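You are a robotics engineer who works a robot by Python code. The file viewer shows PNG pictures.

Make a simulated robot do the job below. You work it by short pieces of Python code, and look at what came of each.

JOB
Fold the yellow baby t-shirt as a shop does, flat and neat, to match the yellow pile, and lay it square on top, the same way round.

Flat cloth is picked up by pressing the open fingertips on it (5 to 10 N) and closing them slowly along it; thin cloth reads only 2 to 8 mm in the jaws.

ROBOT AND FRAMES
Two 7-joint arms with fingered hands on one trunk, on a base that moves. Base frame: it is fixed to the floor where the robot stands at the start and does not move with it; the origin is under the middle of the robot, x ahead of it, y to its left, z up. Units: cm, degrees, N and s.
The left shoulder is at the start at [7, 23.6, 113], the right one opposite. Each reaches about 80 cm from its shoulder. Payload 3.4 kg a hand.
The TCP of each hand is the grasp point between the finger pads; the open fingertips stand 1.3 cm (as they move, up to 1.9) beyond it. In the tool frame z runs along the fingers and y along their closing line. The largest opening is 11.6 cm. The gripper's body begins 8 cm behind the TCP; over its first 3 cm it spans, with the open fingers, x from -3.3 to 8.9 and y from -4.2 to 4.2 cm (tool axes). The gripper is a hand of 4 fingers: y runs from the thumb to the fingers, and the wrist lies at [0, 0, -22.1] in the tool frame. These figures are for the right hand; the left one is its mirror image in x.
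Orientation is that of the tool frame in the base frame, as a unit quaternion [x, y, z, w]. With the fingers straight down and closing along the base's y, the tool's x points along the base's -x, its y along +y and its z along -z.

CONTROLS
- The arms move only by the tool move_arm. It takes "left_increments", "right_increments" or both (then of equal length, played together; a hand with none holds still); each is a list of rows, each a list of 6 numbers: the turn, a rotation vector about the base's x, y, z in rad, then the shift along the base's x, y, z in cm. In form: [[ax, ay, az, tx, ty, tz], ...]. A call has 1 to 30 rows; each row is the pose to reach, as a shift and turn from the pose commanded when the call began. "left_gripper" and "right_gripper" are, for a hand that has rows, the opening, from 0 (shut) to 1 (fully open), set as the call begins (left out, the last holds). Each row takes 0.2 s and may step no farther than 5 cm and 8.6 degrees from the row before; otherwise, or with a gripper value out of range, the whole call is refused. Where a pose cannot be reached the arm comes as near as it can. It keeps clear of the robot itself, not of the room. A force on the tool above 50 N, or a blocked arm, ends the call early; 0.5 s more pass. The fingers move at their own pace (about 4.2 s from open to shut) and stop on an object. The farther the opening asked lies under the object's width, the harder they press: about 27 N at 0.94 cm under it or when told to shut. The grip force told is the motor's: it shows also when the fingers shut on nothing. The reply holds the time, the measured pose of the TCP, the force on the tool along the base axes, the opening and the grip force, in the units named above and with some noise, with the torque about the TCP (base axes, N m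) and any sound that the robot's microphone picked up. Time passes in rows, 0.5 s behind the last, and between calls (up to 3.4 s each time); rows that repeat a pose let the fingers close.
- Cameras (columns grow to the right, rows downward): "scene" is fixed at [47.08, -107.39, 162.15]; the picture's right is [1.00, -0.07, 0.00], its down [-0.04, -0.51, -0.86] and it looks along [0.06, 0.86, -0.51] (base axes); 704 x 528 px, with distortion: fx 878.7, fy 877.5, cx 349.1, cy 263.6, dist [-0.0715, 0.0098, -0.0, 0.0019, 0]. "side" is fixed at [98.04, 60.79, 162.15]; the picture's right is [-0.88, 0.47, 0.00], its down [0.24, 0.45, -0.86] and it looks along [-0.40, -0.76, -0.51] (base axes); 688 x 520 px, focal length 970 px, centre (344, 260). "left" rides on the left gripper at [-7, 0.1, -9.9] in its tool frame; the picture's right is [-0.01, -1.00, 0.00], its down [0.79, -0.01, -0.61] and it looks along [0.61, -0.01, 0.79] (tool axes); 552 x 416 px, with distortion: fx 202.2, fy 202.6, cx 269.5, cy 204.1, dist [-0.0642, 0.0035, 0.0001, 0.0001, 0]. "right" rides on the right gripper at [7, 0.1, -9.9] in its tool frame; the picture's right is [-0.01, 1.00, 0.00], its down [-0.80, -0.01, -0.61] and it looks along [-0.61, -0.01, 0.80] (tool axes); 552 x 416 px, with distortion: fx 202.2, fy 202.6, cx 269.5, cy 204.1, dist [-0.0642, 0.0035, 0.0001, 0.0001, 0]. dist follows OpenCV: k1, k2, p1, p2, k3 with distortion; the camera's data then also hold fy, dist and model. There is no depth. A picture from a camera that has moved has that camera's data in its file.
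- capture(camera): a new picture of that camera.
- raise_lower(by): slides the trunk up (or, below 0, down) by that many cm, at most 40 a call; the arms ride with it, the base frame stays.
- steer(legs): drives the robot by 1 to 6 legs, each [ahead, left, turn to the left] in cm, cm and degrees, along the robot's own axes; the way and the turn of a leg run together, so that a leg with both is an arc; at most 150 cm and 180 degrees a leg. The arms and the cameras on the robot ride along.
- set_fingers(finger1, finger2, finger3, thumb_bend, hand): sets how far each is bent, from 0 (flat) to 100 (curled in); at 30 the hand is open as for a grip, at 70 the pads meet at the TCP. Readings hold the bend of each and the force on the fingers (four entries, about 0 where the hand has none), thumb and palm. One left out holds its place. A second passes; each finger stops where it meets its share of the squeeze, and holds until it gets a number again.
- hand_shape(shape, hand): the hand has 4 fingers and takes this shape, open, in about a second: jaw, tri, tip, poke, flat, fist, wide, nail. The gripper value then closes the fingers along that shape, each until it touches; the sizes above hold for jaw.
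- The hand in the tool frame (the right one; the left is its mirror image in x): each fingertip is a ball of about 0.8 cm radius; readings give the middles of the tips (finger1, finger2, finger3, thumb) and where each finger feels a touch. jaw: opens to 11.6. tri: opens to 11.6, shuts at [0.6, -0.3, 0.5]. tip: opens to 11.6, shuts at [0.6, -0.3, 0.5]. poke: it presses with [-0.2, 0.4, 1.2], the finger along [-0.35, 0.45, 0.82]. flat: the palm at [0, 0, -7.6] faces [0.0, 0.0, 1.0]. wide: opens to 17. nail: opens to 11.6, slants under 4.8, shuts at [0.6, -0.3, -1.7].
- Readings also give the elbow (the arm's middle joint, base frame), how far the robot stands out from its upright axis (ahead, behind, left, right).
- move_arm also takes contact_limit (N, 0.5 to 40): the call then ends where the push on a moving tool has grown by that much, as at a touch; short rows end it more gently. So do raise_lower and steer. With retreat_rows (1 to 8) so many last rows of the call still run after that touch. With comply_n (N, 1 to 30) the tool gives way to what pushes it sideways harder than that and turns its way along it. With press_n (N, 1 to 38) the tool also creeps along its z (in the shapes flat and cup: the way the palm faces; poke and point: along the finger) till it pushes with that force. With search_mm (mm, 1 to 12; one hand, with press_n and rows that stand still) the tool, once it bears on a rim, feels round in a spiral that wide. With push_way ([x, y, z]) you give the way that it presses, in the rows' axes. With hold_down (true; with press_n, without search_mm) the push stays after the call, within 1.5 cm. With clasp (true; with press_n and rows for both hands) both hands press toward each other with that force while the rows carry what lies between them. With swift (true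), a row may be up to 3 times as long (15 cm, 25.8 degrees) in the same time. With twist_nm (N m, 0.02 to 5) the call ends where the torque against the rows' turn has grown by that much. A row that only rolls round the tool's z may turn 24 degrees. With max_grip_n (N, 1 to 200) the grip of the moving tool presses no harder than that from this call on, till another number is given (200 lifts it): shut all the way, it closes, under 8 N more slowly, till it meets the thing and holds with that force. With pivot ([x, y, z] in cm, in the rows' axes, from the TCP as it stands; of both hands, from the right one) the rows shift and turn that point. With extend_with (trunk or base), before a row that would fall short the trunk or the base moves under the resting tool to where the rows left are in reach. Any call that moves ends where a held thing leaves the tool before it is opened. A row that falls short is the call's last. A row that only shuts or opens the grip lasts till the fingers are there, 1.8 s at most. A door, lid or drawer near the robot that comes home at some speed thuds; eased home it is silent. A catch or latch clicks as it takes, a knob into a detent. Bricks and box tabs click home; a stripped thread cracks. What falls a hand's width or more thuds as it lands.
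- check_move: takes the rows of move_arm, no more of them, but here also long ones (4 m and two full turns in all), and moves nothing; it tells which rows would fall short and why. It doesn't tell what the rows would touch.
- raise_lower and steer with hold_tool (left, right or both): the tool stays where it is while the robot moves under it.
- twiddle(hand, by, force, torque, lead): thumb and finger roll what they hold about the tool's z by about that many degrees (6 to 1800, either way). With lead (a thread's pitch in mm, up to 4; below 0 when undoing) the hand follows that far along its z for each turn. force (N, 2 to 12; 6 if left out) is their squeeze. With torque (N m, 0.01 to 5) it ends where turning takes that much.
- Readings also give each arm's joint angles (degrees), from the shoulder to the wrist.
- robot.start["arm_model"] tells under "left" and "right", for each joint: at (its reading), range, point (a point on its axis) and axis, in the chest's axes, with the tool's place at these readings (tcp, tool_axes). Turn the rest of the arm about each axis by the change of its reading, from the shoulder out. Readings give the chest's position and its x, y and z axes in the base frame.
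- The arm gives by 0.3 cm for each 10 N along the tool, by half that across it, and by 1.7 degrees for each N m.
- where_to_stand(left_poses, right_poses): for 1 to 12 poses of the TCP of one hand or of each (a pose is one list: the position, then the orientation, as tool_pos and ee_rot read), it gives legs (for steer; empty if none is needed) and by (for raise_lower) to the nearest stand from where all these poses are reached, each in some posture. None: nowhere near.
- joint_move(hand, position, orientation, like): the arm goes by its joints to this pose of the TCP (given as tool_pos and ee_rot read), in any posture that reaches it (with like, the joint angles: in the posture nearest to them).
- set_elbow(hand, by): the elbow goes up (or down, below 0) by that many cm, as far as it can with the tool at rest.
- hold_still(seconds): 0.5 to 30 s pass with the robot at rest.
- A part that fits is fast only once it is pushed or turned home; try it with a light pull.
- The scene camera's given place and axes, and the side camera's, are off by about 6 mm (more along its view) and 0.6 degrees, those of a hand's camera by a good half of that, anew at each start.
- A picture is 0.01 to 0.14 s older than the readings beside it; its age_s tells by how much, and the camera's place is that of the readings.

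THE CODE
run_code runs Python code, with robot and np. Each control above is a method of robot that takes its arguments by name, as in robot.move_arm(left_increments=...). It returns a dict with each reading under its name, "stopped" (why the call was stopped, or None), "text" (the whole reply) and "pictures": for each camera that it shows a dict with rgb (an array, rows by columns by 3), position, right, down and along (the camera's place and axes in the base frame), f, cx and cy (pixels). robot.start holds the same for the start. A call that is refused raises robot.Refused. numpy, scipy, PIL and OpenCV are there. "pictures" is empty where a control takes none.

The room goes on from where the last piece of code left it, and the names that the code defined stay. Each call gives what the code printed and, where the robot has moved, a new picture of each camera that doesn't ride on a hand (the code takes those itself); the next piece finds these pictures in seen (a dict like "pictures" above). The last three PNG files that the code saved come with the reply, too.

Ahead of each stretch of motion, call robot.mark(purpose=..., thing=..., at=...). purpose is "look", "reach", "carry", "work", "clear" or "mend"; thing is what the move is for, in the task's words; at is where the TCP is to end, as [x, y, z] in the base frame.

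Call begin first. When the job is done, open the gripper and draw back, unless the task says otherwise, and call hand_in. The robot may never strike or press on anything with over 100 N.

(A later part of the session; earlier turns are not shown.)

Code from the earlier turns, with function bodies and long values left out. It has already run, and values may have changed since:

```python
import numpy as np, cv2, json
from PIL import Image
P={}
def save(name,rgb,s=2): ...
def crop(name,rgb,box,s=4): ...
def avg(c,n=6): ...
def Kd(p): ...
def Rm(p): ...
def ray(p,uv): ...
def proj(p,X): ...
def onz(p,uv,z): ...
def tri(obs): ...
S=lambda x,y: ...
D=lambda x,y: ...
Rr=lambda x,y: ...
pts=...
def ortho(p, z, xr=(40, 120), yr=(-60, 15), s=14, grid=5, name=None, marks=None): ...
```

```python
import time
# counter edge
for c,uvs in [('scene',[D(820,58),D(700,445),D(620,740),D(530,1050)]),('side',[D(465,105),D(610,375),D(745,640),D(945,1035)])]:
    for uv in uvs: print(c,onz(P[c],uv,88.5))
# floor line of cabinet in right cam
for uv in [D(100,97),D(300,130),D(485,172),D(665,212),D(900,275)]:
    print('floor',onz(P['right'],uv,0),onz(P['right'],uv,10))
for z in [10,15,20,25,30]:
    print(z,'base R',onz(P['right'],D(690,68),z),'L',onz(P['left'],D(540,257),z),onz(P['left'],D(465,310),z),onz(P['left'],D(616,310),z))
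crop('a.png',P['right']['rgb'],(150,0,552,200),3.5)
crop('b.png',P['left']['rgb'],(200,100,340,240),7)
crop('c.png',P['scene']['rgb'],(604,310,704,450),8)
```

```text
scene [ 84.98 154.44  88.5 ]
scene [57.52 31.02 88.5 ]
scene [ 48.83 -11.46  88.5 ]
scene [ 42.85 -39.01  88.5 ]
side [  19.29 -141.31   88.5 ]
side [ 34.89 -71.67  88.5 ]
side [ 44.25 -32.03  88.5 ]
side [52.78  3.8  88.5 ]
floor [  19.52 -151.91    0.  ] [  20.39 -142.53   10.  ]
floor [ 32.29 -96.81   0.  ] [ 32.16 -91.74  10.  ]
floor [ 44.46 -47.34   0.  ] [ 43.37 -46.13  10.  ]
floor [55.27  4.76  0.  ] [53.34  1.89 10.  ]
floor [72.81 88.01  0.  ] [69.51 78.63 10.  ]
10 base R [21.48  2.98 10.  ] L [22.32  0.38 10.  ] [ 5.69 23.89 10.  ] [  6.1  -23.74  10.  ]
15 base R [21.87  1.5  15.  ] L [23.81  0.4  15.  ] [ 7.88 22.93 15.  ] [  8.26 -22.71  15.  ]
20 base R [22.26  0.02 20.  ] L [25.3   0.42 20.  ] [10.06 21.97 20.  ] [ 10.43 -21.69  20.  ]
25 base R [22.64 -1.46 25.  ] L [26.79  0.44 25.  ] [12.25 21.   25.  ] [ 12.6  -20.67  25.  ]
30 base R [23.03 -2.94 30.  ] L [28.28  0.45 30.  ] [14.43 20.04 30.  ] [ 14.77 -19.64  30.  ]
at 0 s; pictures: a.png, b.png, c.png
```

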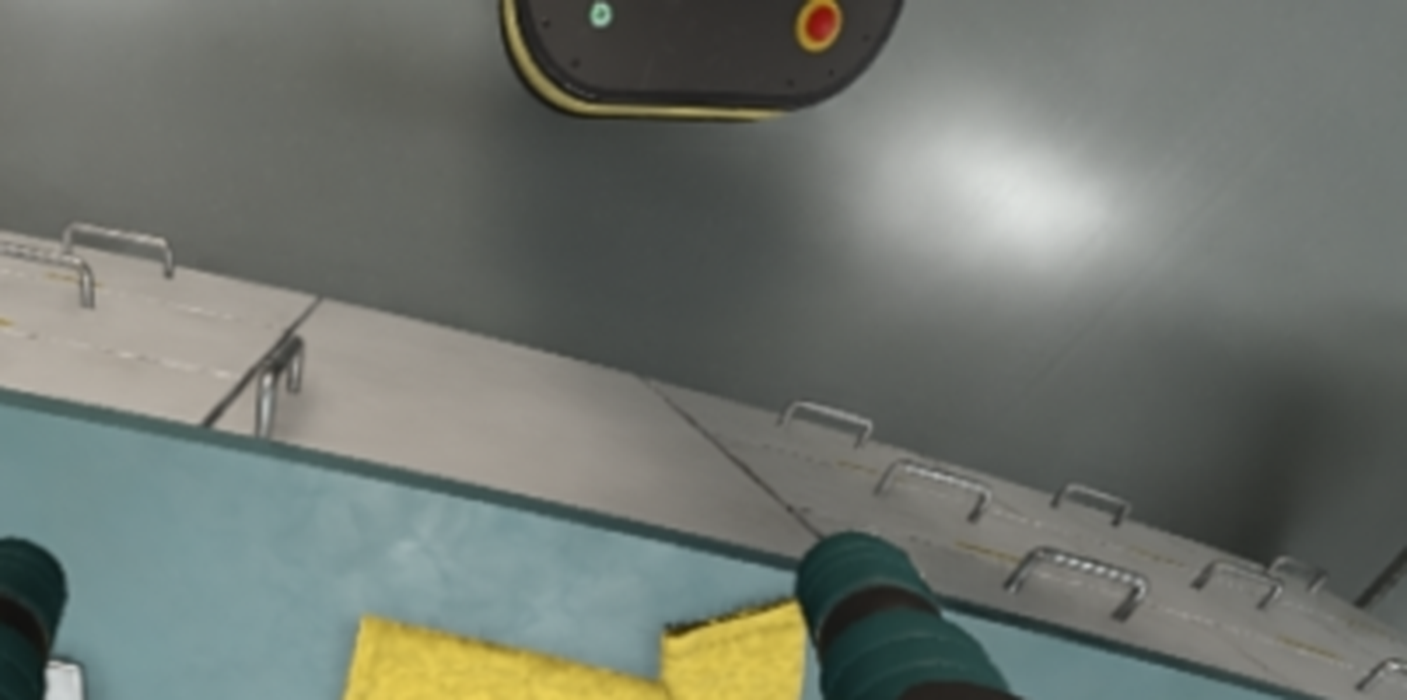

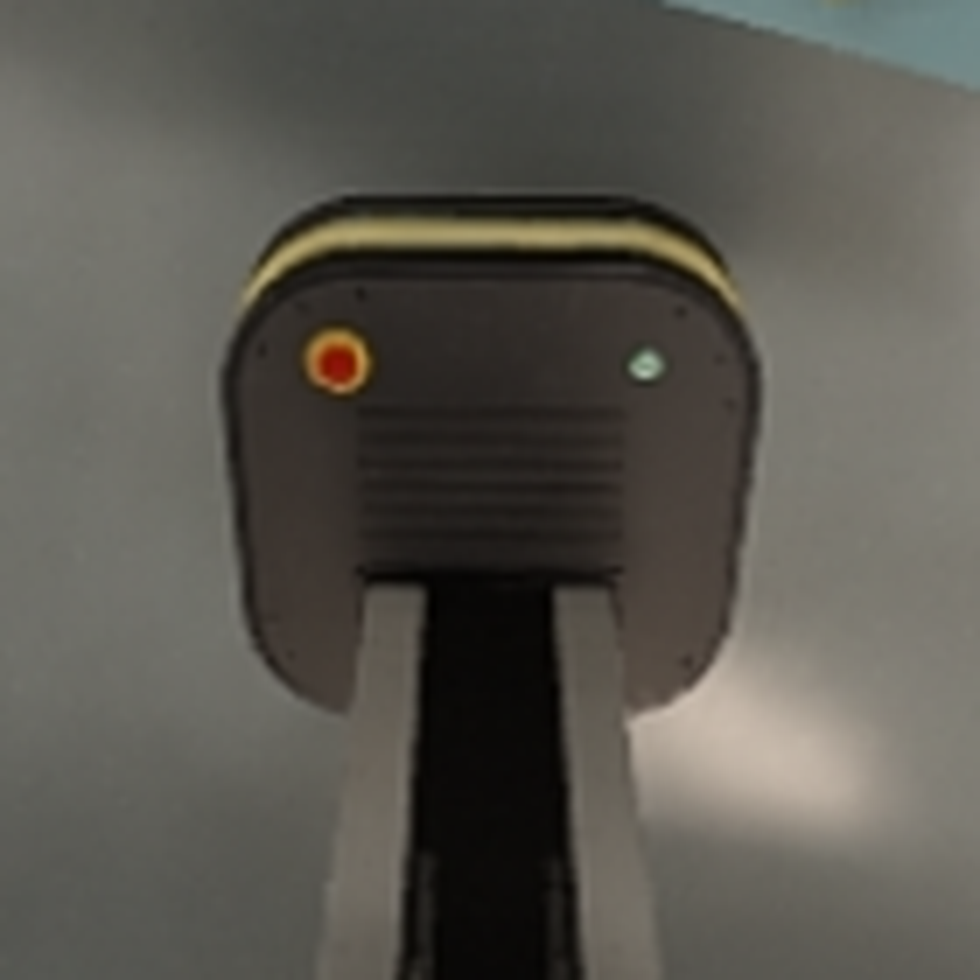

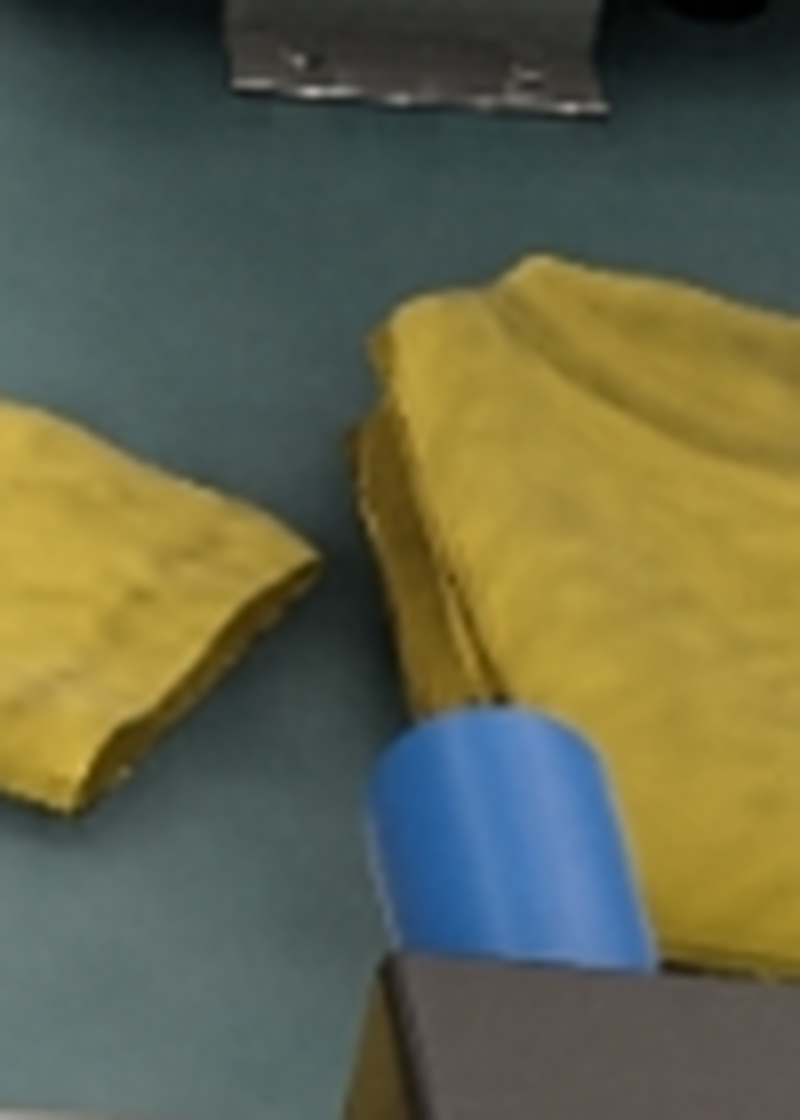

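```python
from scipy.spatial.transform import Rotation as Rot
TH=np.radians(-12.5)
U=np.array([np.cos(TH),np.sin(TH),0]);V=np.array([-np.sin(TH),np.cos(TH),0]);Z=np.array([0,0,1.])
O=np.array([51.55,0,0.])
def c2b(u,v,z=0): return O+u*U+v*V+z*Z
def b2c(X):
    X=np.asarray(X,float)-O; return np.array([X@U,X@V,X@Z]).T
A3=lambda x,y:(150+x/3.5-.5,y/3.5-.5)
B7=lambda x,y:(200+x/7-.5,100+y/7-.5)
C8=lambda x,y:(604+x/8-.5,310+y/8-.5)
print('estop',*tri([(P['right'],A3(818,20)),(P['left'],B7(338,362))]))
print('led',*tri([(P['right'],A3(600,13)),(P['left'],B7(646,365))]))
X,r=tri([(P['scene'],C8(540,255)),(P['right'],Rr(832,1012))]);print('pile collar tip',X,b2c(X),r)
X,r=tri([(P['scene'],C8(398,305)),(P['right'],Rr(822,968))]);print('pile near shoulder',X,b2c(X),r)
def onu(p,uv,u):
    o,v=ray(p,uv); t=(u-b2c(o)[0])/(v@U); return b2c(o+t*v)
for n,uv in [('door bottom R',A3(322,297)),('door bottom L',A3(640,375))]:
    print(n,[onu(P['right'],uv,u) for u in (1,2,3)])
for n,uv in [('h1',A3(795,403)),('h1b',A3(868,425)),('h1 foot',A3(780,425)),('h2',A3(900,462)),('h3',A3(1045,550)),('door h',A3(298,340)),('door h top',A3(265,372)),('door foot',A3(293,392)),('hr',A3(165,240))]:
    print(n,[onu(P['right'],uv,u) for u in (-2,2)])
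for n,uv in [('green',D(940,420)),('green bracket',D(1018,452)),('white',D(1198,605)),('white bracket',D(1266,644))]:
    print(n,b2c(onz(P['scene'],uv,88.5)))
for n,uv in [('plate corner',D(460,527)),('plate bracket',D(316,570)),('rod foot',D(148,517)),('beaker',D(10,700))]:
    print(n,b2c(onz(P['side'],uv,88.5)))
X,r=tri([(P['scene'],D(1075,905)),(P['side'],D(283,105))]);print('tube bend',b2c(X),r)
X,r=tri([(P['scene'],D(1330,810)),(P['side'],D(133,135))]);print('knob',b2c(X),r)
print('beaker base',b2c(onz(P['right'],Rr(143,870),88.5)))
for k,v in pts.items(): print(k,b2c(tri([(P[c],uv) for c,uv in v.items()])[0]))
import importlib
for m in ['numba','torch','mujoco','matplotlib','jax']:
    print(m,importlib.util.find_spec(m) is not None)
```

```text
estop [12.99 12.67 23.19] [0.5, 0.5]
led [ 13.06 -11.92  23.02] [0.3, 0.3]
pile collar tip [ 97.32 -15.37  92.5 ] [48.01 -5.1  92.5 ] [0.71, 0.71]
pile near shoulder [ 94.59 -16.05  91.91] [45.49 -6.36 91.91] [0.9, 0.9]
door bottom R [array([  1.  , -46.74,  14.12]), array([  2.  , -47.49,   6.3 ]), array([  3.  , -48.25,  -1.51])]
door bottom L [array([ 1.  ,  0.54, 16.48]), array([2.  , 3.03, 8.82]), array([3.  , 5.52, 1.16])]
h1 [array([-2.  , 19.23, 27.43]), array([ 2.  , 38.25, -7.35])]
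h1b [array([-2.  , 29.94, 28.95]), array([ 2.  , 52.67, -5.3 ])]
h1 foot [array([-2.  ,  6.87, 49.13]), array([ 2.  , 21.61, 21.86])]
h2 [array([-2.  , 20.56, 51.77]), array([ 2.  , 40.04, 25.42])]
h3 [array([-2.  , 20.82, 74.47]), array([ 2.  , 40.4 , 55.97])]
door h [array([ -2.  , -43.31,  64.82]), array([  2.  , -45.94,  42.99])]
door h top [array([ -2.  , -43.67,  77.71]), array([  2.  , -46.43,  60.34])]
door foot [array([ -2.  , -41.29,  81.32]), array([  2.  , -43.22,  65.2 ])]
hr [array([ -2.  , -68.76,  14.68]), array([  2.  , -80.2 , -24.51])]
green [20.21 39.59 88.5 ]
green bracket [27.25 34.33 88.5 ]
white [40.71 11.13 88.5 ]
white bracket [45.24  6.41 88.5 ]
plate corner [ 15.67 -52.45  88.5 ]
plate bracket [ 26.49 -49.36  88.5 ]
rod foot [ 37.66 -60.07  88.5 ]
beaker [ 47.03 -39.01  88.5 ]
tube bend [ 25.01 -58.32 119.41] [0.35, 0.35]
knob [ 34.63 -52.83 120.2 ] [0.21, 0.21]
beaker base [ 47.86 -39.75  88.5 ]
hemN [  8.48 -34.22  88.9 ]
hemF [ 35.25 -35.43  89.49]
slvNtop [ 1.47 -7.68 89.31]
slvNbot [  5.5  -15.43  89.19]
pitN [  9.22 -13.99  89.03]
slvFtop [44.66 -9.67 89.27]
slvFbot [ 39.86 -16.78  89.43]
pitF [ 36.37 -15.29  88.99]
neck [23.44 -6.08 89.8 ]
numba False
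torch False
mujoco True
matplotlib False
jax False
at 0 s; pictures: none, as the robot has not moved
```

```python
from scipy.optimize import least_squares
AM=robot.start['arm_model']
def fk(side,q,full=False):
    m=AM[side]; R=np.eye(3); t=np.zeros(3); ps=[]
    for i in range(7):
        a=np.array(m['axis'][i]);a=a/np.linalg.norm(a);p=np.array(m['point'][i])
        ps.append(R@p+t)
        th=np.radians(q[i]-m['at'][i]);K=np.array([[0,-a[2],a[1]],[a[2],0,-a[0]],[-a[1],a[0],0]])
        Ri=np.eye(3)+np.sin(th)*K+(1-np.cos(th))*K@K
        t=R@(p-Ri@p)+t; R=R@Ri
    T=np.array(m['tool_axes']).T
    pos=R@np.array(m['tcp'])+t
    return (pos,R@T,ps) if full else (pos,R@T)
def ik(side,pos,Rt,q0,w=0.003):
    rg=np.array(AM[side]['range'])
    def f(q):
        p,R=fk(side,q); return np.r_[p-pos,Rot.from_matrix(R@Rt.T).as_rotvec()*30,w*(q-q0)]
    s=least_squares(f,np.clip(q0,rg[:,0]+1.1,rg[:,1]-1.1),bounds=(rg[:,0]+1,rg[:,1]-1),x_scale=10,max_nfev=60)
    e=f(s.x); return s.x,np.linalg.norm(e[:6])
R0=np.diag([-1.,1,-1])
def Rz(d): return Rot.from_euler('z',d,degrees=True).as_matrix()
def Rx(d): return Rot.from_euler('x',d,degrees=True).as_matrix()
def Ry(d): return Rot.from_euler('y',d,degrees=True).as_matrix()
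def ikc(side,uvz,Rc,base,q0):
    # base=(u,v,heading rel. counter,chest z); Rc tool orientation in counter axes
    Rb=Rz(base[2]); p=Rb.T@(np.array(uvz,float)-np.array([base[0],base[1],base[3]]))
    q,e=ik(side,p,Rb.T@Rc,np.array(q0,float)); ps=fk(side,q,True)[2]
    return q,e,Rb@ps[3]+np.array([base[0],base[1],base[3]])
qL=np.array(AM['left']['at']);qR=np.array(AM['right']['at'])
for n,side,q in [('L','left',qL),('R','right',qR)]:
    print(n,fk(side,q)[0])
for zc in (105,113,122,130):
  base=(-24.5,-25,0,zc)
  print('zc',zc)
  for side,q0,p,yaw in [('right',qR,(33,-35,90),0),('left',qL,(10.5,-34,90),0),('right',qR,(33,-35,90),180),('left',qL,(10.5,-34,90),180),('left',qL,(10.5,-34,90),-180),('right',qR,(32,-30,126),0),('left',qL,(9.5,-30,126),0),('left',qL,(33,-35,90),0),('right',qR,(10.5,-34,90),0),('left',qL,(32,-30,126),0),('right',qR,(9.5,-30,126),0)]:
    q,e,el=ikc(side,p,Rz(yaw)@R0,base,q0); print(side,p,yaw,q.round(0),round(e,2),el.round(0))
```

```text
L [50.5   1.09  7.07]
R [ 36.9  -31.61   5.21]
zc 105
right (33, -35, 90) 0 [-65. 146.  68.  87. -70.  77. 138.] 6.83 [  5. -62. 114.]
left (10.5, -34, 90) 0 [ 149.  -15. -128.   93.  -19.   57.  -28.] 0.0 [ -3. -11. 126.]
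right (33, -35, 90) 180 [-65. 146.  68.  87. 110. -77. 138.] 6.84 [  5. -62. 114.]
left (10.5, -34, 90) 180 [ 157.  -22. -134.   93.   -2.   56.  141.] 0.01 [ -6. -13. 127.]
left (10.5, -34, 90) -180 [ 157.  -22. -134.   93.   -2.   56.  141.] 0.01 [ -6. -13. 127.]
right (32, -30, 126) 0 [-47. 146.  90.  75. -60. 101. 139.] 17.84 [ -0. -61. 122.]
left (9.5, -30, 126) 0 [ 166.  -14. -135.   43.   -0.  114.  -43.] 2.66 [-10. -10. 130.]
left (33, -35, 90) 0 [ 98. -22. -91.  21. -83.  92. -47.] 2.92 [  6. -14. 108.]
right (10.5, -34, 90) 0 [-47. 146.  62. 123. -60.  71. 165.] 0.01 [  1. -62. 121.]
left (32, -30, 126) 0 [ 135.  -17. -105.   11.  -52.  113.  -55.] 11.77 [  1. -12. 122.]
right (9.5, -30, 126) 0 [-31. 146.  90.  87. -38. 112. 158.] 8.99 [ -5. -61. 126.]
zc 113
right (33, -35, 90) 0 [-65. 146.  57.  92. -70.  64. 139.] 7.94 [  5. -62. 122.]
left (10.5, -34, 90) 0 [ 142.  -22. -133.   95.  -20.   46.  -27.] 0.0 [ -1. -13. 131.]
right (33, -35, 90) 180 [-65. 146.  57.  92. 110. -64. 139.] 7.95 [  5. -62. 122.]
left (10.5, -34, 90) 180 [ 142.  -22. -134.   95.  -19.   46.  153.] 0.01 [ -1. -13. 131.]
left (10.5, -34, 90) -180 [ 142.  -22. -134.   95.  -19.   46.  153.] 0.01 [ -1. -13. 131.]
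right (32, -30, 126) 0 [-53. 146.  90.  79. -63.  99. 141.] 14.52 [  2. -61. 128.]
left (9.5, -30, 126) 0 [ 162.   -8. -123.   59.  -11.  104.  -36.] 0.0 [ -8.  -7. 138.]
left (33, -35, 90) 0 [ 89. -22. -92.  22. -89.  86. -46.] 2.6 [  7. -14. 113.]
right (10.5, -34, 90) 0 [-60. 146.  60. 125. -76.  66. 171.] 0.38 [  4. -62. 124.]
left (32, -30, 126) 0 [ 131.  -20. -131.   11.  -29.  110.  -57.] 7.87 [  2. -13. 128.]
right (9.5, -30, 126) 0 [-37. 146.  90.  96. -41. 106. 162.] 5.59 [ -3. -61. 132.]
zc 122
right (33, -35, 90) 0 [-65. 146.  46.  97. -71.  50. 140.] 10.78 [  5. -62. 130.]
left (10.5, -34, 90) 0 [ 123.  -22. -135.   92.  -43.   41.  -12.] 0.0 [  4. -13. 134.]
right (33, -35, 90) 180 [-65. 146.  46.  97. 109. -50. 140.] 10.79 [  5. -62. 130.]
left (10.5, -34, 90) 180 [ 123.  -22. -135.   92.  -43.   41.  168.] 0.01 [  4. -13. 134.]
left (10.5, -34, 90) -180 [ 123.  -22. -135.   92.  -43.   41.  168.] 0.01 [  4. -13. 134.]
right (32, -30, 126) 0 [-61. 146.  90.  83. -68.  95. 143.] 11.57 [  4. -61. 134.]
left (9.5, -30, 126) 0 [ 162.   -3. -123.   82.  -13.   86.  -33.] 0.0 [ -8.  -5. 147.]
left (33, -35, 90) 0 [ 79. -22. -92.  21. -96.  78. -47.] 3.22 [  6. -14. 117.]
right (10.5, -34, 90) 0 [-65. 146.  48. 125. -86.  53. 171.] 3.11 [  5. -62. 130.]
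left (32, -30, 126) 0 [ 122.  -22. -124.   11.  -40.  106.  -56.] 4.27 [  4. -14. 134.]
right (9.5, -30, 126) 0 [-46. 146.  90. 106. -48.  99. 167.] 2.94 [ -0. -61. 139.]
zc 130
right (33, -35, 90) 0 [-65. 146.  37. 101. -74.  39. 142.] 14.6 [  5. -62. 138.]
left (10.5, -34, 90) 0 [ 104.  -22. -138.   84.  -61.   41.   -4.] 0.01 [  7. -13. 134.]
right (33, -35, 90) 180 [-65. 146.  37. 101. 106. -39. 142.] 14.6 [  5. -62. 138.]
left (10.5, -34, 90) 180 [ 105.  -22. -139.   83.  -56.   41.  171.] 0.96 [  7. -13. 134.]
left (10.5, -34, 90) -180 [ 105.  -22. -139.   83.  -56.   41.  171.] 0.96 [  7. -13. 134.]
right (32, -30, 126) 0 [-65. 146.  84.  87. -71.  89. 144.] 9.76 [  4. -61. 140.]
left (9.5, -30, 126) 0 [ 159.   -3. -125.   94.  -16.   72.  -31.] 0.0 [ -7.  -5. 155.]
left (33, -35, 90) 0 [  70.  -22.  -92.   18. -102.   70.  -48.] 4.64 [  5. -14. 122.]
right (10.5, -34, 90) 0 [-65. 146.  35. 125. -93.  40. 171.] 7.51 [  5. -62. 138.]
left (32, -30, 126) 0 [ 112.  -22. -106.   13.  -62.  103.  -54.] 1.88 [  5. -14. 139.]
right (9.5, -30, 126) 0 [-55. 146.  88. 114. -56.  93. 171.] 1.6 [  2. -61. 144.]
at 0 s; pictures: none, as the robot has not moved
```

```python
rng=np.random.default_rng(0)
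def branches(side,p,Rc,base,n=40):
    rg=np.array(AM[side]['range']);out=[]
    for i in range(n):
        q,e,el=ikc(side,p,Rc,base,rng.uniform(rg[:,0],rg[:,1]))
        if e<0.1: out.append((np.min(np.minimum(q-rg[:,0],rg[:,1]-q)),q,el))
    out.sort(key=lambda o:-o[0]); return out
base=(-24.5,-25,0,118)
for side,p,yaw in [('right',(33,-35,90),0),('left',(10.5,-34,90),0),('right',(31,-30,126),0),('left',(9.5,-30,126),0)]:
    print(side,p)
    for m,q,el in branches(side,p,Rz(yaw)@R0,base)[:10]: print('  ',round(m),q.round(0),el.round(0))
```

```text
right (33, -35, 90)
   29 [ 82.  17. -88.  60.  84. -86. -47.] [  9. -54. 115.]
   29 [ 82.  17. -88.  60. -96.  86. 133.] [  9. -54. 115.]
   6 [  56.    2.  -33.   60.   30. -109.  -61.] [  6. -48. 105.]
   4 [  53.   -4.  -22.   60.   16. -111.  -68.] [  6. -45. 104.]
   3 [  54.   -3.  -24.   60. -161.  111.  114.] [  6. -46. 104.]
   1 [  53.   -4.  -23.   60. -163.  111.  113.] [  6. -46. 104.]
   1 [ 110.    3. -146.   60.  -38.   60.  122.] [  9. -48. 125.]
   1 [ 110.    3. -146.   60.  -38.   60.  122.] [  9. -48. 125.]
   1 [  53.   -4.  -23.   60. -163.  111.  113.] [  6. -46. 104.]
   1 [ 50. -20.   4.  60. 163. 111.  97.] [  4. -39. 104.]
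left (10.5, -34, 90)
   24 [ 84.   1. -95.  94. -96.  86.   3.] [  9.  -4. 115.]
   22 [  93.   -1. -103.   94.  -88.   77.    4.] [ 10.  -4. 119.]
   20 [ 102.   -3. -111.   94.  -78.   68.    3.] [  9.  -5. 123.]
   19 [  72.    1.  -84.   94. -108.   96.    1.] [  8.  -4. 110.]
   15 [ 112.   -8. -119.   94.  -66.   59.   -1.] [  8.  -7. 127.]
   15 [ 113.   -8. -120.   94.  -66.   58.   -1.] [  7.  -8. 127.]
   13 [ 115.  -10. -122.   94.  -62.   56.   -2.] [  7.  -8. 128.]
   13 [ 116.  -10. -122.   94.  -61.   55.   -3.] [  7.  -8. 128.]
   1 [  51.   -5.  -66.   94.   49. -113.  171.] [  4.  -6. 102.]
   1 [ 124.  -15. -128.   94.  131.  -48.  171.] [  5. -11. 131.]
right (31, -30, 126)
left (9.5, -30, 126)
   14 [ 148.    2. -104.   73.  148.  -99.  158.] [ -3.  -3. 141.]
   12 [ 158.   -2. -117.   73.  -19.   95.  -30.] [ -6.  -5. 143.]
   8 [135.   3. -86.  73. -47. 107. -12.] [  2.  -3. 138.]
   4 [ 166.   -7. -128.   73.   -7.   93.  -39.] [-10.  -7. 144.]
   1 [ 130.    3.  -80.   73.  127. -110.  171.] [  3.  -3. 136.]
   1 [125.   1. -73.  73. -59. 114.  -6.] [  4.  -3. 134.]
   1 [125.   1. -73.  73. -59. 114.  -6.] [  4.  -3. 134.]
   1 [125.   1. -73.  73. -59. 114.  -6.] [  4.  -3. 134.]
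   1 [125.   1. -73.  73. -59. 114.  -6.] [  4.  -3. 134.]
   1 [ 130.    3.  -80.   73.  127. -110.  171.] [  3.  -3. 136.]
at 0 s; pictures: none, as the robot has not moved
```

```python
qLn=np.array([100,5,-105,70,-80,80,-20.]);qRf=np.array([100,5,-105,90,100,-80,0.]);qRn=np.array([100,5,-105,90,-80,80,0.])
def ok(side,p,Rc,base,q0):
    q,e,el=ikc(side,p,Rc,base,q0); rg=np.array(AM[side]['range'])
    return e<0.1 and q[3]>15,q
t=time.time()
for hd,ub in [(0,-24.5),(-15,-26),(-30,-27.3)]:
  for zc in (122,130):
    base=(ub,0,hd,zc)
    for z,tilt in [(90,0),(90,25),(108,0),(108,25),(127,0),(127,25)]:
        a=[];b=[]
        for v in range(-36,37,4):
            Rc=Rx(-tilt)@R0
            if ok('left',(32,v,z),Rc,base,qLn)[0]: a.append(v)
            if ok('right',(11,v,z),Rc,base,qRf)[0]: b.append(v)
        print(hd,zc,z,tilt,'L',(a[0],a[-1]) if a else None,'R',(b[0],b[-1]) if b else None)
print(time.time()-t, (Rx(-25)@R0)[:,2])
```

```text
0 122 90 0 L (-4, 36) R (-36, 16)
0 122 90 25 L (-12, 36) R (-36, 8)
0 122 108 0 L (-4, 36) R (-36, 16)
0 122 108 25 L (-12, 36) R (-36, 8)
0 122 127 0 L (12, 36) R (-32, 16)
0 122 127 25 L (0, 28) R (-32, 4)
0 130 90 0 L (0, 36) R (-36, 16)
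0 130 90 25 L (-4, 36) R (-36, 8)
0 130 108 0 L (-4, 36) R (-36, 16)
0 130 108 25 L (-12, 36) R (-36, 8)
0 130 127 0 L (4, 36) R (-36, 16)
0 130 127 25 L (-8, 36) R (-36, 8)
-15 122 90 0 L (-12, 36) R (-36, 8)
-15 122 90 25 L (-20, 36) R (-36, 0)
-15 122 108 0 L (-12, 36) R (-36, 8)
-15 122 108 25 L (-20, 36) R (-36, 0)
-15 122 127 0 L (0, 36) R (-36, 4)
-15 122 127 25 L (-12, 36) R (-36, -4)
-15 130 90 0 L (-8, 36) R (-36, 8)
-15 130 90 25 L (-16, 36) R (-36, 0)
-15 130 108 0 L (-12, 36) R (-36, 8)
-15 130 108 25 L (-24, 36) R (-36, 0)
-15 130 127 0 L (-8, 36) R (-36, 8)
-15 130 127 25 L (-20, 36) R (-36, 0)
-30 122 90 0 L (-20, 36) R (-36, 0)
-30 122 90 25 L (-28, 36) R (-36, -12)
-30 122 108 0 L (-20, 36) R (-36, 0)
-30 122 108 25 L (-32, 36) R (-36, -12)
-30 122 127 0 L (-12, 20) R (-36, -4)
-30 122 127 25 L (-20, 24) R (-36, -12)
-30 130 90 0 L (-16, 36) R (-36, -4)
-30 130 90 25 L (-24, 36) R (-36, -12)
-30 130 108 0 L (-20, 36) R (-36, 0)
-30 130 108 25 L (-32, 36) R (-36, -12)
-30 130 127 0 L (-16, 24) R (-36, -4)
-30 130 127 25 L (-28, 36) R (-36, -12)
40.38162899017334 [ 0.   -0.42 -0.91]
at 0 s; pictures: none, as the robot has not moved
```

```python
# camera azimuth -> tool orientation (counter axes). left cam is on -x tool, right cam on +x tool
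def Rcam(side,az): return Rz(az if side=='left' else az+180)@R0
def show(side,p,Rc,base,q0,tag=''):
    q,e,el=ikc(side,p,Rc,base,q0); print(tag,side,np.round(p,1),q.round(0),'err',round(e,2),'elbow',el.round(0)); return q
b1=(-24,-36,0,113)
a=show('left',(32.4,-33.6,90),Rcam('left',-2.5),b1,qLn,'hem');b=show('right',(11.4,-32.7,90),Rcam('right',-2.5),b1,qRn,'hem')
b1=(-24,-36,0,130)
a=show('left',(30,-30,127),Rcam('left',10),b1,a,'hang');b=show('right',(9.5,-33.5,127),Rcam('right',10),b1,b,'hang')
b2=(-24,-16,0,130)
for u,z,tl in [(30,127,10),(42,126,30),(24,110,25),(4,91,0),(4,91,15)]:
    a=show('left',(u,-5.5,z),Ry(-tl)@Rcam('left',90),b2,a,'lay');b=show('right',(u,-26.5,z),Ry(-tl)@Rcam('right',90),b2,b,'lay')
b2=(-24,-16,0,116)
a=show('left',(25.5,-16+18.3,90),Rcam('left',-30),b2,a,'side');b=show('right',(5.5,-16+12,90),Rcam('right',0),b2,b,'side')
a=show('left',(25.5,-16-3.3,91),Rx(15)@Rcam('left',-30),b2,a,'side');b=show('right',(5.5,-16+3,91),Rx(15)@Rcam('right',0),b2,b,'side')
a=show('left',(4,-16+5.5,90),Rcam('left',90),b2,a,'half');b=show('right',(4,-16-5.5,90),Rcam('right',-90),b2,b,'half')
a=show('left',(35,-16+5.5,91),Rcam('left',90),b2,a,'half');b=show('right',(35,-16-5.5,91),Rcam('right',-90),b2,b,'half')
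b3=(-26,-6,70,116)
b=show('right',(21,-16,90),Rcam('right',-90),b3,b,'carry');b=show('right',(52.5,-4,111),Rcam('right',-180),b3,b,'carry');b=show('right',(52.5,-21,94),Rx(20)@Rcam('right',-180),b3,b,'carry')
# posture change
for tgt in [(36,-14,112),(38,-22,114),(40,-30,116)]:
  for q0 in [qRn,np.array([130,30,-130,90,-60,70,0.]),np.array([150,40,-140,90,-40,70,0.])]:
    q,e,el=ikc('right',tgt,Rcam('right',0),(0,0,0,113),q0)
    path=np.array([fk('right',qR+(q-qR)*s)[0] for s in np.linspace(0,1,21)])
    line=np.linspace(path[0],path[-1],21)
    print(tgt,q.round(0),round(e,2),'dev',np.linalg.norm(path-line,axis=1).max().round(1),'zmin',(path[:,2].min()+113).round(1),'mid',path[10].round(0))
```

```text
hem left [ 32.4 -33.6  90. ] [  96.    4. -103.   54.  -78.   83.  -44.] err 0.0 elbow [ 10. -13. 115.]
hem right [ 11.4 -32.7  90. ] [ 102.   12. -103.  106.  -81.   77.    4.] err 0.0 elbow [ 10. -62. 118.]
hang left [ 30 -30 127] [115.   9. -96.  54. -69. 103. -34.] err 0.0 elbow [  8. -11. 141.]
hang right [  9.5 -33.5 127. ] [117.  14. -82.  99. -61.  99. -11.] err 0.0 elbow [  7. -63. 143.]
lay left [ 30.   -5.5 127. ] [ 123.   23. -104.   76.  -69.   91.   50.] err 0.0 elbow [  5.  16. 144.]
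lay right [ 30.  -26.5 127. ] [ 112.   25.  -89.   76.  -80.   99. -128.] err 0.0 elbow [  7. -48. 140.]
lay left [ 42.   -5.5 126. ] [ 118.   17. -109.   63.  -83.   72.   45.] err 0.0 elbow [  7.  13. 142.]
lay right [ 42.  -26.5 126. ] [ 109.   19.  -94.   63.  -96.   79. -135.] err 0.0 elbow [  8. -46. 139.]
lay left [ 24.   -5.5 110. ] [ 116.   36. -117.  118. -103.   67.   85.] err 0.0 elbow [  5.  22. 139.]
lay right [ 24.  -26.5 110. ] [ 101.   41. -102.  119. -109.   77.  -99.] err 0.0 elbow [  5. -55. 134.]
lay left [ 4.  -5.5 91. ] [  92.   32. -128.  129. -114.   61.  103.] err 0.0 elbow [  7.  20. 129.]
lay right [  4.  -26.5  91. ] [  79.   39. -116.  129. -119.   71.  -83.] err 0.0 elbow [  5. -55. 124.]
lay left [ 4.  -5.5 91. ] [  88.   30. -131.  136. -139.   71.  121.] err 0.0 elbow [  7.  20. 127.]
lay right [  4.  -26.5  91. ] [  75.   38. -121.  137. -143.   78.  -69.] err 0.0 elbow [  5. -54. 123.]
side left [25.5  2.3 90. ] [  94.   42. -102.   95.  -88.   81.  -68.] err 0.01 elbow [  5.  24. 117.]
side right [ 5.5 -4.  90. ] [  70.   -6.  -83.   98. -108.  101.   10.] err 0.0 elbow [  8. -34. 107.]
side left [ 25.5 -19.3  91. ] [  92.  -10. -103.   54.  -87.   95.  -57.] err 0.0 elbow [  9.   0. 117.]
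side right [  5.5 -13.   91. ] [  63.   25.  -76.  127. -110.   91.    7.] err 0.0 elbow [  6. -48. 105.]
half left [  4.  -10.5  90. ] [ 84.  32. -94. 133. -98.  88. 102.] err 0.01 elbow [  7.  20. 113.]
half right [  4.  -21.5  90. ] [  53.   29.  -69.  134. -113.  112.   95.] err 0.0 elbow [  4. -50. 102.]
half left [ 35.  -10.5  91. ] [ 86.   5. -89.  46. -93.  88.  41.] err 0.01 elbow [ 10.   7. 114.]
half right [ 35.  -21.5  91. ] [  77.    4.  -68.   46. -114.   96.   39.] err 0.01 elbow [ 10. -39. 111.]
carry right [ 21 -16  90] [  2. 146. -90. 135. -10.  13. -11.] err 4.54 elbow [ 15. -14. 137.]
carry right [ 52.5  -4.  111. ] [-36. 134. -64.  34.  16.  92.  89.] err 0.02 elbow [ 22.  -4. 129.]
carry right [ 52.5 -21.   94. ] [-21.  95. -95.  13.  44.  91.  65.] err 0.07 elbow [ 24. -17. 116.]
(36, -14, 112) [120.  45. -84. 112. -59. 106. -17.] 0.0 dev 12.7 zmin 110.9 mid [ 36. -33.  -2.]
(36, -14, 112) [ 145.   42. -112.  112.  -47.   93.  -28.] 0.0 dev 11.5 zmin 112.0 mid [ 37. -30.  -1.]
(36, -14, 112) [ 156.   38. -124.  112.  -41.   87.  -33.] 0.0 dev 10.7 zmin 111.9 mid [ 38. -27.  -0.]
(38, -22, 114) [122.  55. -85. 107. -61. 113. -31.] 0.0 dev 12.6 zmin 111.0 mid [ 35. -37.  -1.]
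(38, -22, 114) [ 149.   52. -117.  107.  -51.  101.  -39.] 0.0 dev 11.8 zmin 111.3 mid [ 36. -34.  -2.]
(38, -22, 114) [ 159.   47. -131.  107.  -46.   95.  -44.] 0.0 dev 11.1 zmin 111.6 mid [ 37. -32.  -1.]
(40, -30, 116) [ 138.   60. -105.   98.  -62.  114.  -49.] 0.0 dev 12.9 zmin 110.8 mid [ 35. -40.  -2.]
(40, -30, 116) [ 151.   58. -121.   98.  -57.  109.  -53.] 0.0 dev 12.5 zmin 110.5 mid [ 36. -39.  -2.]
(40, -30, 116) [ 162.   53. -136.   98.  -51.  103.  -57.] 0.0 dev 11.8 zmin 110.3 mid [ 37. -36.  -3.]
at 0 s; pictures: none, as the robot has not moved
```

```python
RC=Rz(np.degrees(TH))   # counter axes -> base axes
LOG=[]
def st(r,full=False):
    global last
    last=r; LOG.append({k:v for k,v in r.items() if k!='pictures'})
    print('t',r['clock'],'stopped',r['stopped'])
    for s in ('left','right'):
        Rc=RC.T@Rot.from_quat(r[s+'_ee_rot']).as_matrix()
        print(' ',s,'uvz',b2c(r[s+'_tool_pos']),'zdir',Rc[:,2],'F',RC.T@np.array(r[s+'_force']),'w',r[s+'_width'],'grip',r[s+'_finger_force'],'q',np.round(r[s+'_joint angles']),'elb',b2c(r[s+'_elbow']).round(0))
        if full: print('     tips',r[s+'_fingertips'],'ff',r[s+'_finger forces'],'bend',r[s+'_bend'])
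    x,y,h=r['robot x, y, heading']; print('  base',b2c([x,y,0])[:2],round(h-np.degrees(TH),2),'chest z',r['chest position'][2])
    return r
def quat(Rc): return Rot.from_matrix(RC@Rc).as_quat().tolist()
def leg_to(u,v,hd):
    x,y,h=last['robot x, y, heading']; d=c2b(u,v)-np.array([x,y,0]); dh=hd+np.degrees(TH)-h
    t=np.radians(dh); k=np.sinc(t/2/np.pi)
    e=Rz(-h-dh/2)@d/k; return [float(e[0]),float(e[1]),float(dh)]
last=robot.start
P0=dict(P); START=robot.start
robot.mark(purpose='reach',thing='hem of the yellow baby t-shirt',at=c2b(11.4,-32.7,90).tolist())
r=st(robot.joint_move(hand='right',position=[36.5,-11,112],orientation=Rot.from_matrix(Rcam('right',0)).as_quat().tolist(),like=[125,40,-92,112,-57,102,-17]))
print(leg_to(-26,-36,0))
if r['stopped'] is None:
    r=st(robot.steer(legs=[leg_to(-26,-36,0)]),True)
    print(r['text'])
```

```text
t 4.0 stopped None
  left uvz [ -0.65   0.62 119.76] zdir [-0. -0. -1.] F [0.08 0.12 0.1 ] w 11.59 grip 0.1 q [ 136.  -13. -136.   30.  -23.  107.  -56.] elb [-28.  10. 130.]
  right uvz [-12.2  -14.02 111.96] zdir [ 0. -0. -1.] F [ 0.67 -0.26 -0.1 ] w 11.59 grip 0.0 q [130.  39. -95. 109. -54.  99. -18.] elb [-18. -43. 128.]
  base [-50.06 -10.7 ] 12.5 chest z 112.97
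[21.205559308082233, -27.825426260828934, -12.5]
t 6.8 stopped None
  left uvz [ 24.57 -37.37 119.72] zdir [-0.  0. -1.] F [ 0.1   0.02 -0.1 ] w 11.59 grip 0.0 q [ 136.  -13. -136.   30.  -23.  107.  -56.] elb [  0. -22. 130.]
     tips [[-1.85, 6.6, 0.51], [1.87, 6.59, 0.52], [1.86, -6.6, 0.52], [-1.9, -6.6, 0.56]] ff [0.0, 0.0, 0.0, 0.0, 0.0, 0.0] bend [30.0, 30.0, 30.0, 30.0]
  right uvz [  9.91 -49.01 111.97] zdir [ 0. -0. -1.] F [0.09 0.53 0.5 ] w 11.59 grip 0.0 q [130.  38. -95. 109. -54.  99. -18.] elb [ -2. -76. 128.]
     tips [[1.96, 6.68, 0.47], [-1.89, 6.61, 0.5], [-1.9, -6.59, 0.56], [1.96, -6.58, 0.51]] ff [0.1, 0.1, 0.1, 0.1, 0.1, 0.0] bend [30.0, 30.0, 30.0, 30.0]
  base [-26.46 -37.58] -0.5 chest z 112.97
clock: 6.8
left_tool_pos: [67.45, -41.8, 119.72]
left_ee_rot: [0.113, 0.994, 0.001, -0.001]
left_force: [0.1, 0.0, -0.1]
left_moment: [0.0, 0.03, 0.0]
left_width: 11.59
left_finger_force: 0.0
left_shape: jaw
left_bend: [30.0, 30.0, 30.0, 30.0]
left_finger forces: [0.0, 0.0, 0.0, 0.0, 0.0, 0.0]
left_fingertips: [[-1.85, 6.6, 0.51], [1.87, 6.59, 0.52], [1.86, -6.6, 0.52], [-1.9, -6.6, 0.56]]
left_joint angles: [136.1, -12.7, -136.0, 30.3, -22.7, 107.3, -56.1]
left_elbow: [47.0, -21.7, 130.4]
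right_tool_pos: [50.62, -49.99, 111.97]
right_ee_rot: [0.994, -0.112, 0.0, 0.001]
right_force: [0.2, 0.5, 0.5]
right_moment: [-0.07, 0.05, 0.0]
right_width: 11.59
right_finger_force: 0.0
right_shape: jaw
right_bend: [30.0, 30.0, 30.0, 30.0]
right_finger forces: [0.1, 0.1, 0.1, 0.1, 0.1, 0.0]
right_fingertips: [[1.96, 6.68, 0.47], [-1.89, 6.61, 0.5], [-1.9, -6.59, 0.56], [1.96, -6.58, 0.51]]
right_joint angles: [130.3, 38.5, -94.7, 108.9, -53.6, 99.2, -18.1]
right_elbow: [33.0, -73.9, 127.8]
trunk travel left (down, up): [-63.6, 30.4]
robot x, y, heading: [17.58, -30.96, -13.0]
stands out: [61.0, 26.0, 30.0, 45.0]
chest position: [17.81, -31.19, 112.97]
chest axes: [[0.9743, -0.2254, -0.0033], [0.2254, 0.9743, 0.0017], [0.0028, -0.0024, 1.0]]
at 7 s; pictures: scene, side
```

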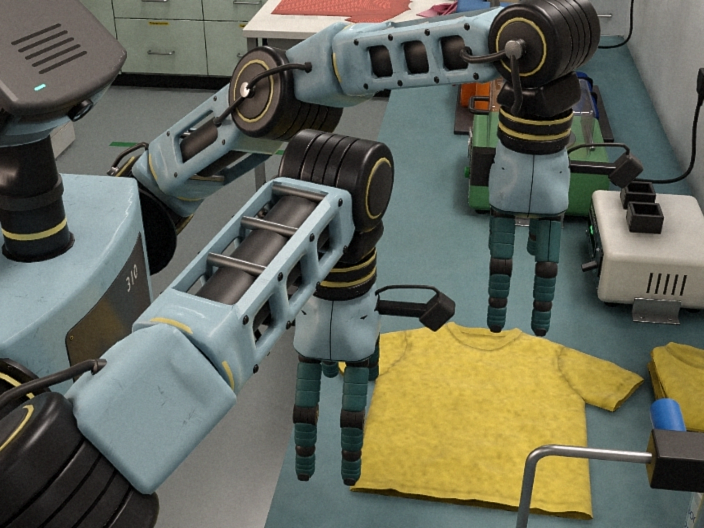

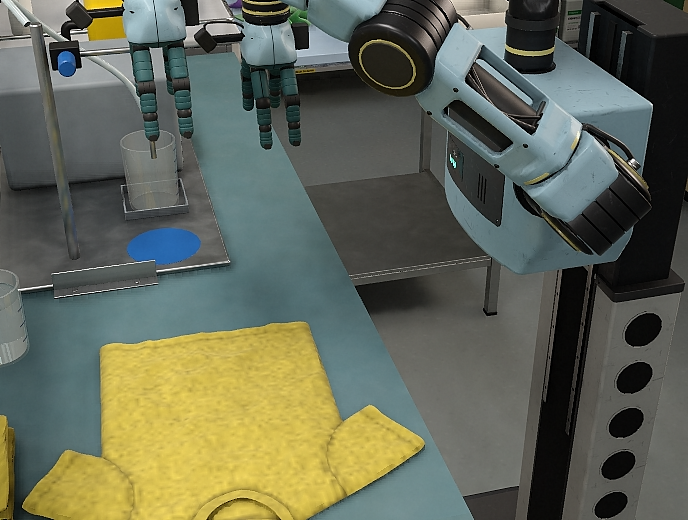

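```python
def tips(r,s):
    R=Rot.from_quat(r[s+'_ee_rot']).as_matrix(); return np.array(r[s+'_tool_pos'])+np.array(r[s+'_fingertips'])@R.T
def overlay(p,r,s=3,box=None,name=None,extra=None):
    im=np.asarray(p['rgb']).astype(np.uint8)
    if box is None: box=(0,0,im.shape[1],im.shape[0])
    im=np.array(Image.fromarray(im).crop(box).resize((int((box[2]-box[0])*s),int((box[3]-box[1])*s)),Image.LANCZOS))
    for sd in ('left','right'):
        T=tips(r,sd)
        for X,uv in zip(T,proj(p,T)):
            d=(X-p['position'])@p['along']
            if d<=0 or uv[0]<-500: continue
            cv2.circle(im,(int(round((uv[0]+.5-box[0])*s*16)),int(round((uv[1]+.5-box[1])*s*16))),int(0.8*p['f']/d*s*16),(255,0,0),1,cv2.LINE_AA,4)
    if extra is not None:
        for uv in proj(p,extra): cv2.circle(im,(int((uv[0]+.5-box[0])*s),int((uv[1]+.5-box[1])*s)),3,(255,0,255),-1)
    if name: Image.fromarray(im).save(name)
    return im
SNAP=[]
def snap(n=4,cams=('scene','side','left','right')):
    global P
    P={c:avg(c,n) for c in cams}; SNAP.append((dict(P),last)); return P
snap()
overlay(P['scene'],last,4,(270,270,600,500),'a.png')
overlay(P['side'],last,5,(110,60,330,170),'b.png')
Image.fromarray(np.hstack([overlay(P['left'],last,1.6),overlay(P['right'],last,1.6)])).save('c.png')
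```

```text
at 7 s; pictures: a.png, b.png, c.png
```

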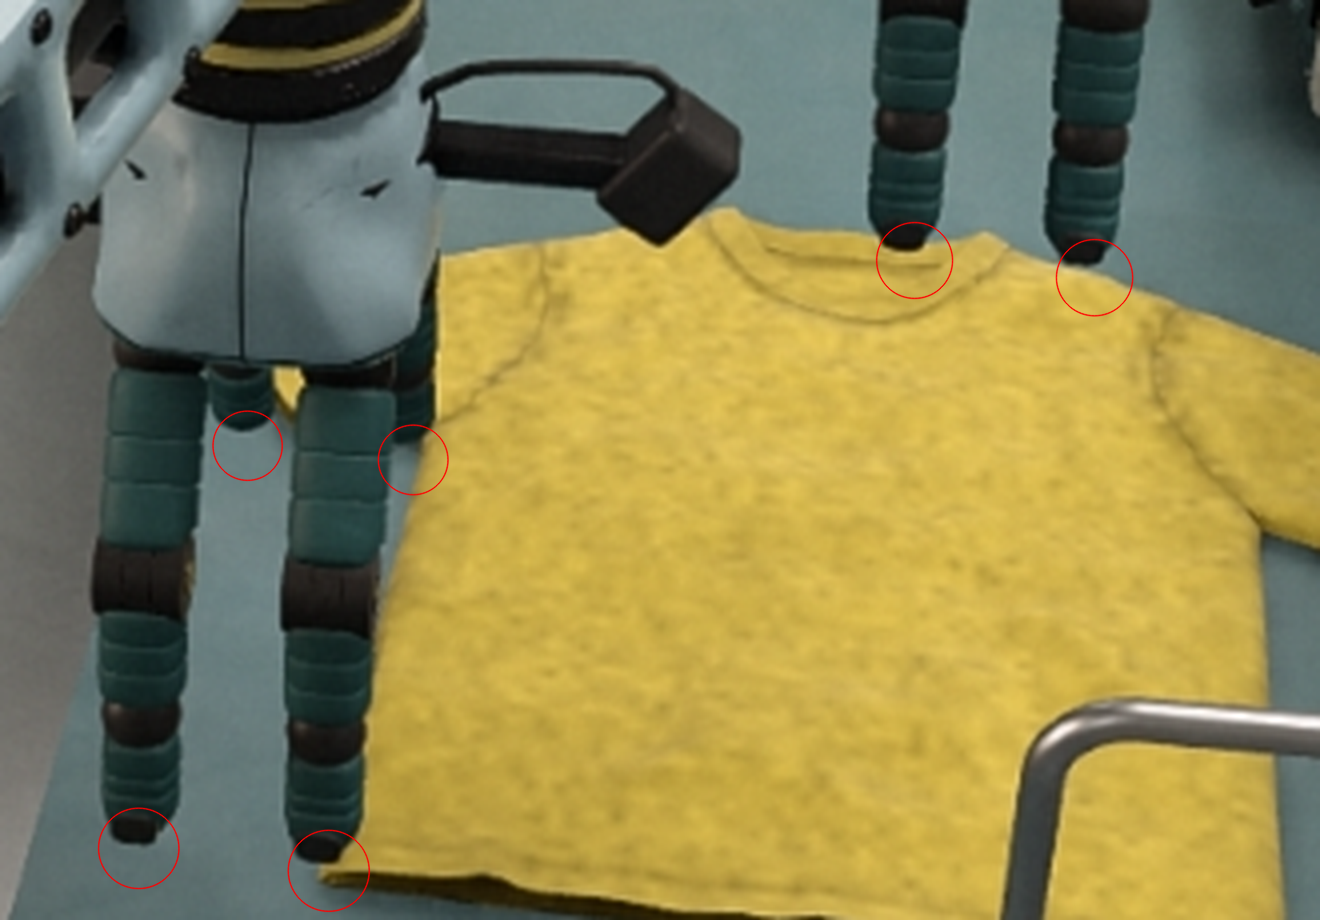

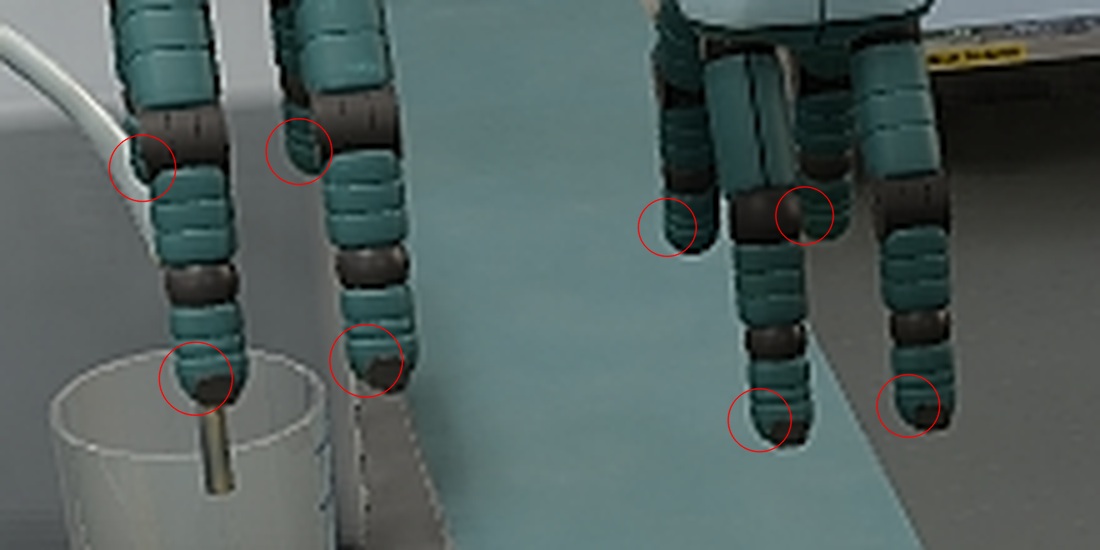

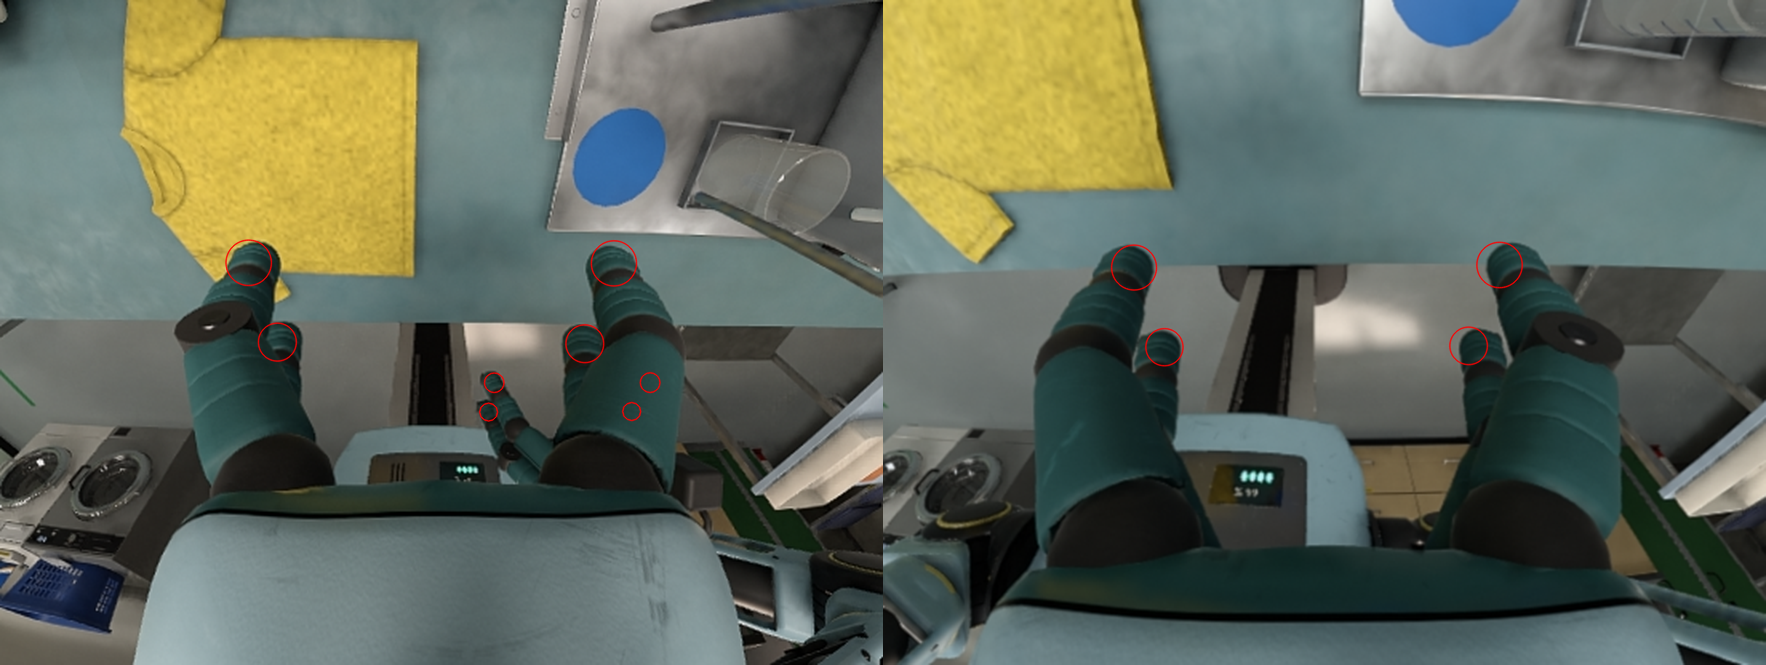

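```python
overlay(P0['scene'],START,5,(140,100,360,320),'a.png')
overlay(P0['side'],START,5,(370,60,590,300),'b.png')
im1=overlay(P['left'],last,4,(50,0,420,250));im2=overlay(P['right'],last,4,(0,0,420,250))
Image.fromarray(im1).save('c.png');Image.fromarray(im2).save('d.png')
Image.fromarray(overlay(P0['scene'],START,5,(140,100,360,320))).save('a.png')
Image.fromarray(overlay(P0['side'],START,5,(370,60,590,300))).save('b.png')
Image.fromarray(np.vstack([np.pad(im1,((0,0),(0,200),(0,0))),im2])).save('c.png')
```

```text
at 7 s; pictures: a.png, b.png, c.png
```

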